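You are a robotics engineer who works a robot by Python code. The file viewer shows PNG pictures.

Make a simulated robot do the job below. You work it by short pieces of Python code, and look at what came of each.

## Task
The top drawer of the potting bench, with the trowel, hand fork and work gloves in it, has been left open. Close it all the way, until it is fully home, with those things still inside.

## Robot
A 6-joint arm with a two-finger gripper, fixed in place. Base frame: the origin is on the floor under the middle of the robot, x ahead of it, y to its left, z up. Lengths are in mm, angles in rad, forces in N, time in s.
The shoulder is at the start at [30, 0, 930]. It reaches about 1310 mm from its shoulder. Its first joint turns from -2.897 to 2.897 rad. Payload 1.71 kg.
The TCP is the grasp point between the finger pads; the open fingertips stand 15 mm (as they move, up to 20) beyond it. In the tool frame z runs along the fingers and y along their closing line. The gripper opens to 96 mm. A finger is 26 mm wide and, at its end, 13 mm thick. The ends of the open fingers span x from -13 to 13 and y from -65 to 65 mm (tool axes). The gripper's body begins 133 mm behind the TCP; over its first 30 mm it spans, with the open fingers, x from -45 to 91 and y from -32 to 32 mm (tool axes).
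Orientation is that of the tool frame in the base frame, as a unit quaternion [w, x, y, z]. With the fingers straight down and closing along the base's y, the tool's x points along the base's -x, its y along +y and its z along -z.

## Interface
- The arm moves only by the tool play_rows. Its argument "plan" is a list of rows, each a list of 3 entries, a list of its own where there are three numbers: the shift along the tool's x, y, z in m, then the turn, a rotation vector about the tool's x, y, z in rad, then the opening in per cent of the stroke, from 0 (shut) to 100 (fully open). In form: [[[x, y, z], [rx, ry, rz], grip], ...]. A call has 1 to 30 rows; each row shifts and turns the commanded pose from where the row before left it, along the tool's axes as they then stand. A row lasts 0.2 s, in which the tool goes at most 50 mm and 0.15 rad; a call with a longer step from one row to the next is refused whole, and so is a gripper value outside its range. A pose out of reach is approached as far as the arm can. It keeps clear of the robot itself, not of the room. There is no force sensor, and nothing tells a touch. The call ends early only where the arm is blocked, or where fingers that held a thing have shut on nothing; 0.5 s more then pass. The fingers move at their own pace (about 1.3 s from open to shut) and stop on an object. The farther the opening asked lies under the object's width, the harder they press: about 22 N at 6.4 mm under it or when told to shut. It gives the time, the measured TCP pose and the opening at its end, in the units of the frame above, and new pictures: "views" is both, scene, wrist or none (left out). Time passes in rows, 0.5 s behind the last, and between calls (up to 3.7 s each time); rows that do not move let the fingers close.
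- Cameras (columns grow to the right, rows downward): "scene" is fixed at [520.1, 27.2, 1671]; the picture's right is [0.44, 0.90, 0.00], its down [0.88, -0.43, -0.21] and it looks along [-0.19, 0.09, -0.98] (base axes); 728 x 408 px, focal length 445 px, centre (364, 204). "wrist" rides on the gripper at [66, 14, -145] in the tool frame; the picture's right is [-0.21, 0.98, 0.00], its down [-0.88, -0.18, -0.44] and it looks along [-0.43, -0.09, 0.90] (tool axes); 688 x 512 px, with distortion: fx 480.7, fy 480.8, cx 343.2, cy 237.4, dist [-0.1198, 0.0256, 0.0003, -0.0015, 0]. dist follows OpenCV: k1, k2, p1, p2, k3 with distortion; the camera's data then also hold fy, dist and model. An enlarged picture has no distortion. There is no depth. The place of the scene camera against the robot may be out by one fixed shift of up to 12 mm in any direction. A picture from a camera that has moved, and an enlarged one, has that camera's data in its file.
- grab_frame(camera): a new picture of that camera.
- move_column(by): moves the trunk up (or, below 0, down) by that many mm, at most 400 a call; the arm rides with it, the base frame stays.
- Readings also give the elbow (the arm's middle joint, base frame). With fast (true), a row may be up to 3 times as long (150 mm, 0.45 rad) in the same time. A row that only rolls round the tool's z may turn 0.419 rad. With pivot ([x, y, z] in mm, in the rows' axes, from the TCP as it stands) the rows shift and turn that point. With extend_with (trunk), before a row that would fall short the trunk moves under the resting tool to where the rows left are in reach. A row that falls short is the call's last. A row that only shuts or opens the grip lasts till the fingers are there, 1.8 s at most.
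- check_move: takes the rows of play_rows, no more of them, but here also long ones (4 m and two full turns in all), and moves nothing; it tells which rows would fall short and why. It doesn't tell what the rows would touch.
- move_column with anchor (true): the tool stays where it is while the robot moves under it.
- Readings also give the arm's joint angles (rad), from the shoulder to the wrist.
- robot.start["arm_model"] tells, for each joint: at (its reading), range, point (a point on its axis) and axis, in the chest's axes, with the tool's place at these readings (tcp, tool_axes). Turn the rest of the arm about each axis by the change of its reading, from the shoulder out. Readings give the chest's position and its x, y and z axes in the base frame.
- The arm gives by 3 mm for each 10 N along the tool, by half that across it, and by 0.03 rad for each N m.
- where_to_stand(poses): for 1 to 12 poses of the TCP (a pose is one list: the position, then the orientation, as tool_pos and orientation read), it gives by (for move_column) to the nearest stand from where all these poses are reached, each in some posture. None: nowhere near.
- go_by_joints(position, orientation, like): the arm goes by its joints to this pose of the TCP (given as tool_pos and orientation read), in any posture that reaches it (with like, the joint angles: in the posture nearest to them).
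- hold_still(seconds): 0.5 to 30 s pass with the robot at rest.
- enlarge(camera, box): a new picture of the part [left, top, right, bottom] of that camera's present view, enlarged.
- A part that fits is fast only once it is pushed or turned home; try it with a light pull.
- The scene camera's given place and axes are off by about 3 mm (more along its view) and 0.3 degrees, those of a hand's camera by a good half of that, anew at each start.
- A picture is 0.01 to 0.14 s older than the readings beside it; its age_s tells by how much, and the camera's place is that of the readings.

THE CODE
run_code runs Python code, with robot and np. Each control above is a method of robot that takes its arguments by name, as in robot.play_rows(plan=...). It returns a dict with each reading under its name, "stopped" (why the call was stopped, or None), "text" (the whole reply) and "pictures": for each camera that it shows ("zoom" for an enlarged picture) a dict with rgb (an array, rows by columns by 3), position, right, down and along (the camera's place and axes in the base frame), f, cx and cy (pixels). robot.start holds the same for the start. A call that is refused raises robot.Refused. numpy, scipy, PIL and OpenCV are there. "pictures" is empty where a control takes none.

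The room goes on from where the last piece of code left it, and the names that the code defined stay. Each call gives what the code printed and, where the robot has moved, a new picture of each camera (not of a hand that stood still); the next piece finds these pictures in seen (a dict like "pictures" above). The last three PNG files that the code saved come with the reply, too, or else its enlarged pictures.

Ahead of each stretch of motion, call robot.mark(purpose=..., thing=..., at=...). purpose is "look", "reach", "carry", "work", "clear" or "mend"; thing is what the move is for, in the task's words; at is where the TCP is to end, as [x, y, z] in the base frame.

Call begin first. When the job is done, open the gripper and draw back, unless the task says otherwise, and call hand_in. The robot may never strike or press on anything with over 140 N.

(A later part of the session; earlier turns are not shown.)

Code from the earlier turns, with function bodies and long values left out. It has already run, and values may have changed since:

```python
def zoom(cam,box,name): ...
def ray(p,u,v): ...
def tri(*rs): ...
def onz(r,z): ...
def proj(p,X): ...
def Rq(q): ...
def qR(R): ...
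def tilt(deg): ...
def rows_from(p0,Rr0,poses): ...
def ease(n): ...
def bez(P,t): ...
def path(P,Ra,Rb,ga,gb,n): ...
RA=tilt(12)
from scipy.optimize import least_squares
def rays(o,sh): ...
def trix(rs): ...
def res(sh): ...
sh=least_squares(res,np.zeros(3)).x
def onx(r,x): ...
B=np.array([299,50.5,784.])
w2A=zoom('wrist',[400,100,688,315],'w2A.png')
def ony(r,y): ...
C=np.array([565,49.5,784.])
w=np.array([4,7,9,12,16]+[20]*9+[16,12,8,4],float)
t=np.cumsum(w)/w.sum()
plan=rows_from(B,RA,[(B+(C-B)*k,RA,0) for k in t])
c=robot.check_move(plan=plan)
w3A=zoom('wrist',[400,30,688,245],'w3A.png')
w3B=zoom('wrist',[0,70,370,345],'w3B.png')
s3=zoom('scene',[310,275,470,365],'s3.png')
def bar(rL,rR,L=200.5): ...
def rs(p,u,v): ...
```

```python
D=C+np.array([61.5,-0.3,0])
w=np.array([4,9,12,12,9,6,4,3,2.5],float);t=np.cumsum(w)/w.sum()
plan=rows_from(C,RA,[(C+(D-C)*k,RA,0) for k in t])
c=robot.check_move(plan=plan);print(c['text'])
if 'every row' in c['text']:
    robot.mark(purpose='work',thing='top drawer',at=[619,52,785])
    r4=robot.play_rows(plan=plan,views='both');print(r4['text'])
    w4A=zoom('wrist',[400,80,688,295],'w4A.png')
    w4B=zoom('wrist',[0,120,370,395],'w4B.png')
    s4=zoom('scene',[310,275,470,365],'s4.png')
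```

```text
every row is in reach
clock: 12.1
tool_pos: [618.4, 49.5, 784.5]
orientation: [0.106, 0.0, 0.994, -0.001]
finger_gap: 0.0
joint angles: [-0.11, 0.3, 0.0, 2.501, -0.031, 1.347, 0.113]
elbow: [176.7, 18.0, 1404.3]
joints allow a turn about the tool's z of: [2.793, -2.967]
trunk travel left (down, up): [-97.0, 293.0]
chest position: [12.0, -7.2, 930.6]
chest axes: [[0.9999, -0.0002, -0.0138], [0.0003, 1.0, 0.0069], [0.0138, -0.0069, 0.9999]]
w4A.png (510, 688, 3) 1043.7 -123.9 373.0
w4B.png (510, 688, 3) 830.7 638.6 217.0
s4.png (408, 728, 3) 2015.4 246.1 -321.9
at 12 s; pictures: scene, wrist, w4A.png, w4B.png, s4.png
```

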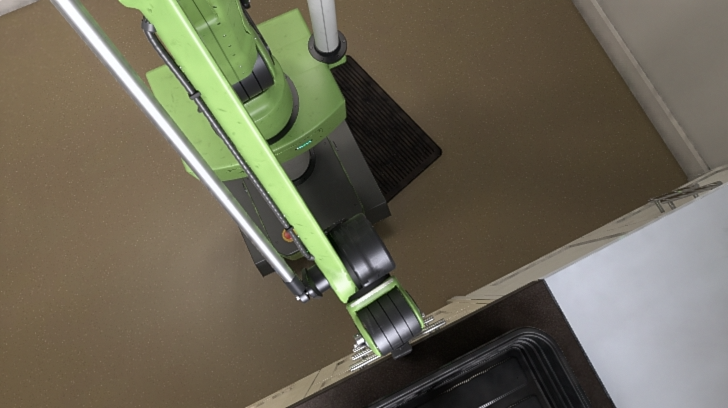

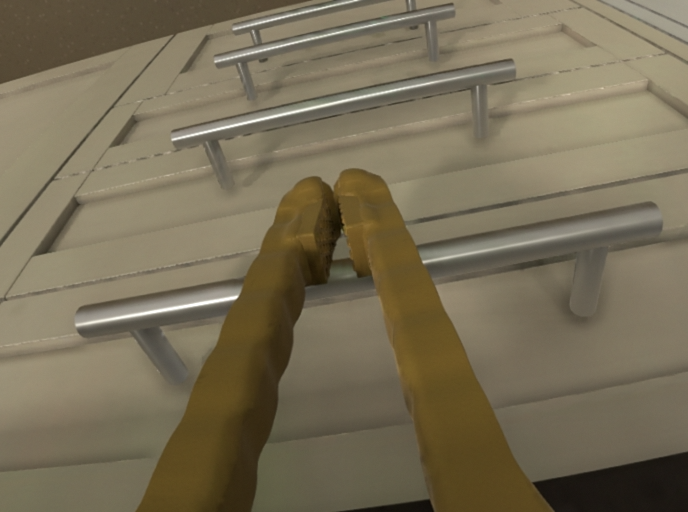

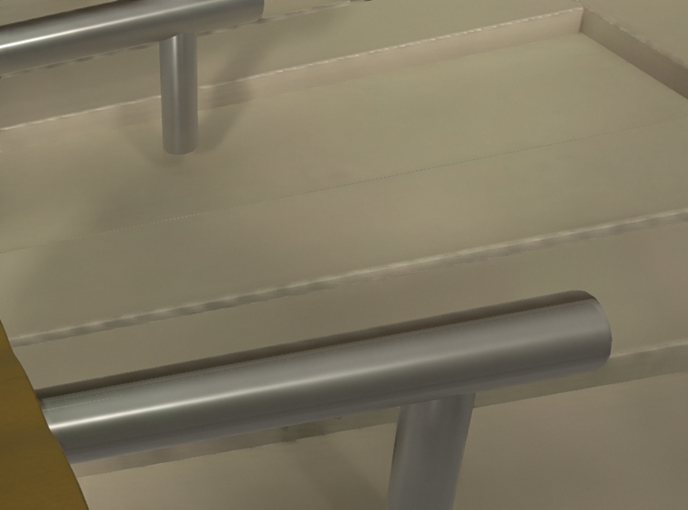

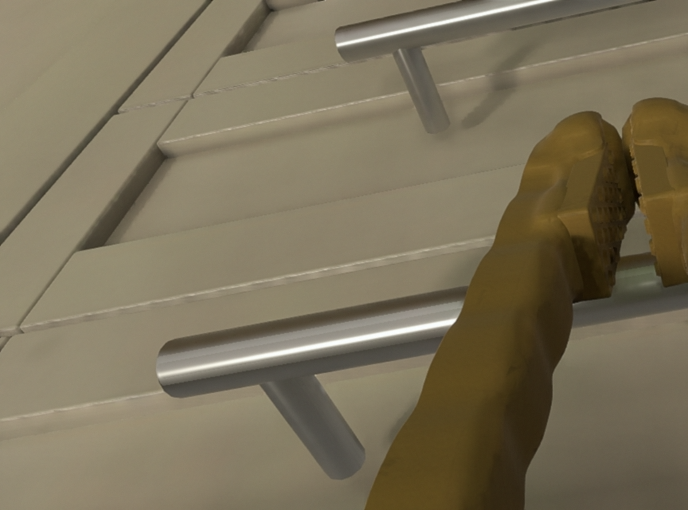

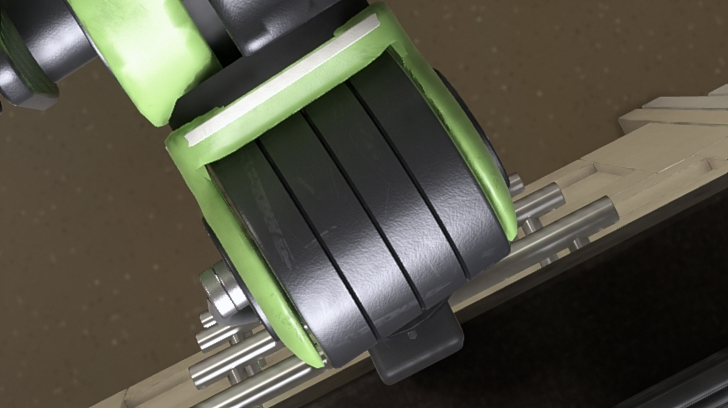

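```python
W4=seen['wrist']
print('top',bar(ray(w4B,161,370),ray(w4A,605,326)))
print('2nd',bar(ray(w4B,337,45),ray(W4,514.5,69.5)))
print('3rd',bar(ray(W4,215,62),ray(W4,454,10)))
print('scene',onz(rs(s4,614,208),795.3),onz(rs(s4,561,192),652),onz(rs(s4,520,182),508))
e1=zoom('wrist',[0,240,120,330],'e1.png')
e2=zoom('wrist',[568,160,688,250],'e2.png')
```

```text
top (array([627.1, -49.2, 798.7]), array([627. , 151.3, 798.7]))
2nd (array([628.2, -49.9, 655.2]), array([629.1, 150.6, 655.2]))
3rd (array([629. , -50.2, 510.2]), array([629.4, 150.3, 510.2]))
scene [631.9 150.1 795.3] [630.8 150.1 652. ] [630.4 149.2 508. ]
e1.png (510, 688, 3) 2417.4 1837.7 0.4
e2.png (510, 688, 3) 2385.5 -1148.5 427.6
at 12 s; pictures: e1.png, e2.png
```

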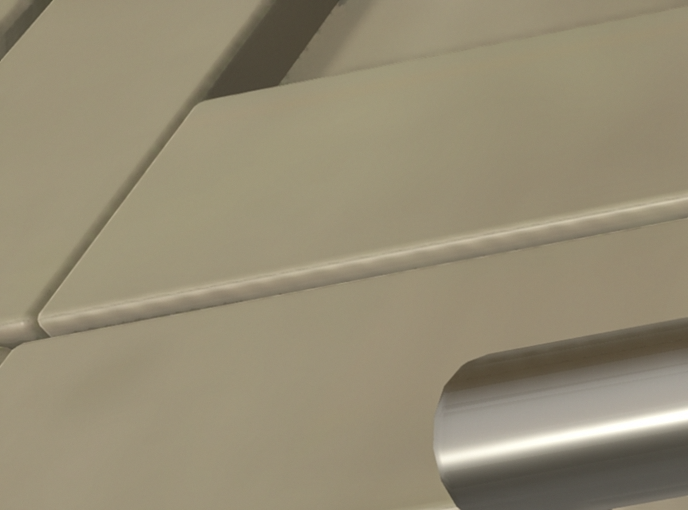

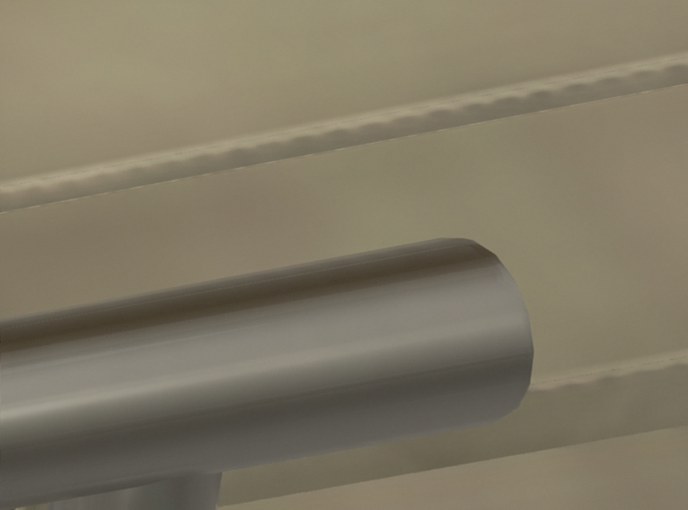

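```python
E=np.array([490,50,860.])
ps=path([D,[540,49.5,786],E],RA,RA,0,0,9)
gs=[0,0,20,40,60,80,100,100,100]
plan=rows_from(D,RA,[(p,R,g) for (p,R,_),g in zip(ps,gs)])
c=robot.check_move(plan=plan);print(c['text'])
if 'every row' in c['text']:
    robot.mark(purpose='clear',thing='top drawer',at=E.tolist())
    r5=robot.play_rows(plan=plan,views='both');print(r5['text'])
    s5=zoom('scene',[320,290,480,380],'s5.png')
    w5A=zoom('wrist',[400,200,688,415],'w5A.png')
    w5B=zoom('wrist',[0,240,330,485],'w5B.png')
```

```text
every row is in reach
clock: 15.1
tool_pos: [488.4, 50.3, 860.2]
orientation: [0.104, -0.001, 0.995, -0.001]
finger_gap: 95.9
joint angles: [-0.15, -0.084, 0.0, 2.325, -0.042, 1.353, 0.154]
elbow: [-12.8, -8.4, 1427.7]
joints allow a turn about the tool's z of: [2.793, -3.142]
trunk travel left (down, up): [-97.0, 293.0]
chest position: [13.3, -7.3, 932.2]
chest axes: [[0.9999, 0.0003, -0.0147], [-0.0002, 1.0, 0.0071], [0.0147, -0.0071, 0.9999]]
s5.png (408, 728, 3) 2015.4 200.8 -389.9
w5A.png (510, 688, 3) 1039.9 -123.3 89.6
w5B.png (510, 688, 3) 913.7 712.7 -5.0
at 15 s; pictures: scene, wrist, s5.png, w5A.png, w5B.png
```

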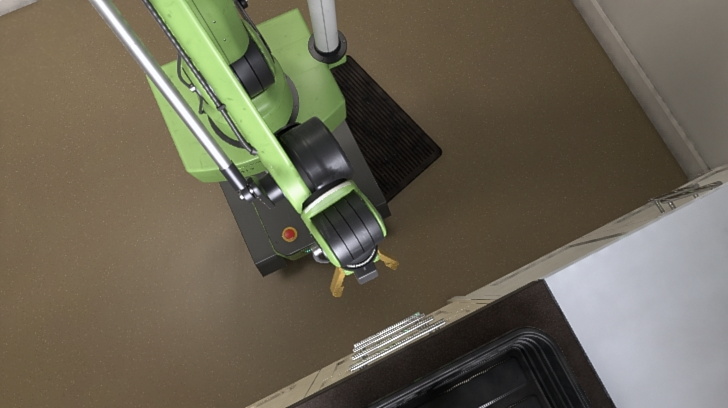

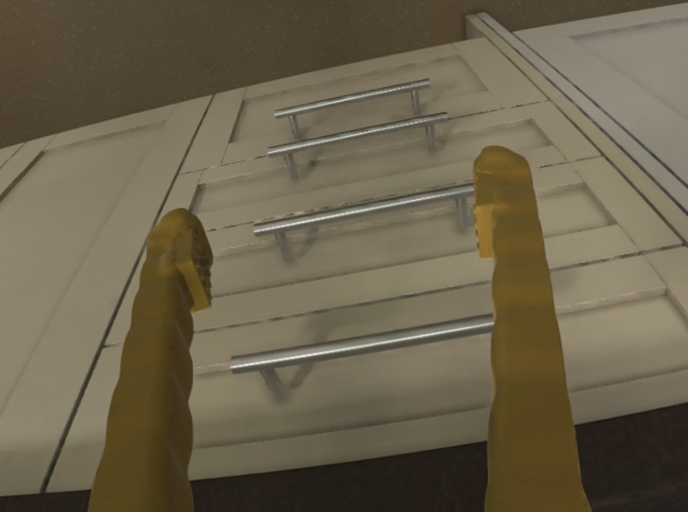

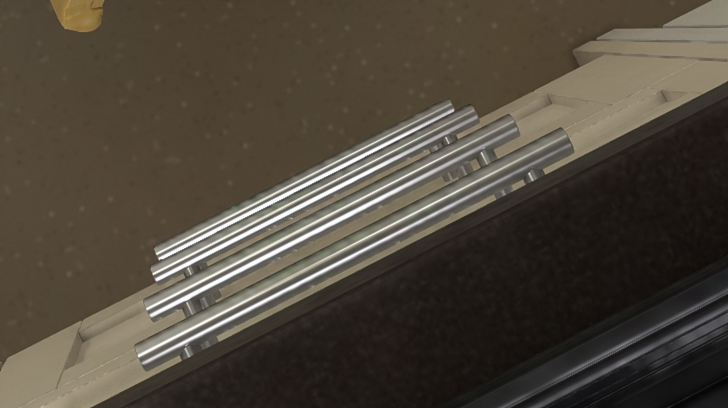

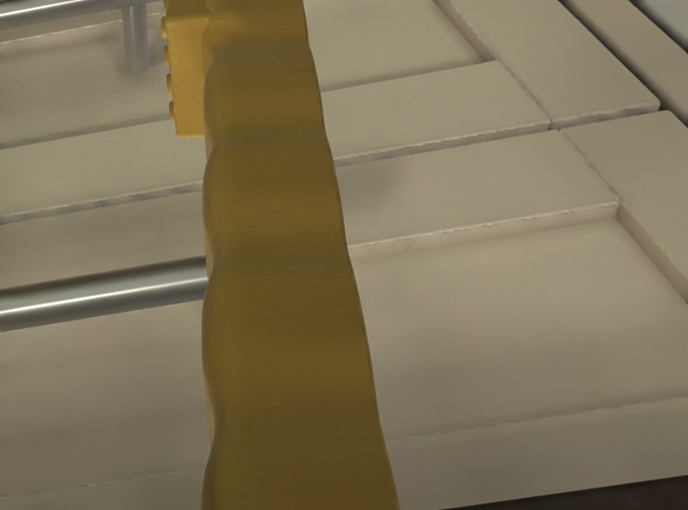

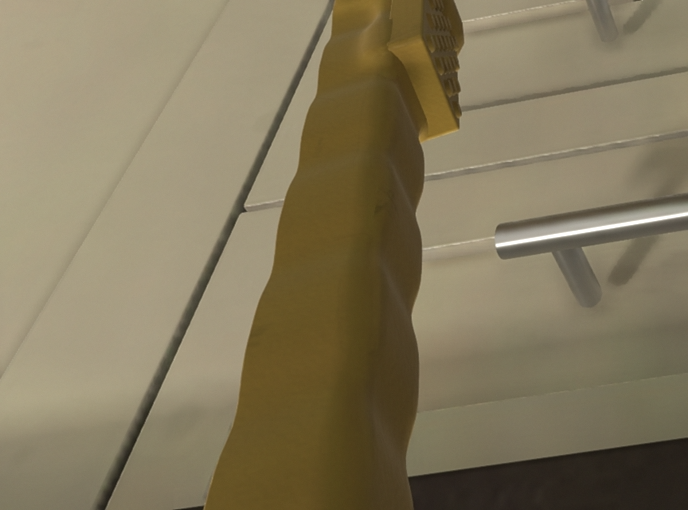

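```python
for n,a,b in [('top',(140,358),(569,140)),('2nd',(148,310),(516,125)),('3rd',(154,274),(475,113)),('4th',(157,253),(452,106))]:
    print(n,bar(rs(s5,*a),rs(s5,*b)))
print('top end now / while pressed',onz(rs(s5,569,140),795.3),onz(rs(s4,614,208),795.3))
```

```text
top (array([630.7, -50.3, 795.6]), array([631.9, 150.2, 795.6]))
2nd (array([629.7, -50.3, 650.7]), array([631.4, 150.2, 650.7]))
3rd (array([628.8, -50.4, 502.8]), array([630.5, 150.1, 502.8]))
4th (array([627.7, -50.4, 399.5]), array([629.7, 150.1, 399.5]))
top end now / while pressed [632.  150.2 795.3] [631.9 150.1 795.3]
at 15 s; pictures: none, as the robot has not moved
```

Request:
hand_in()

```text
Handed in.
```

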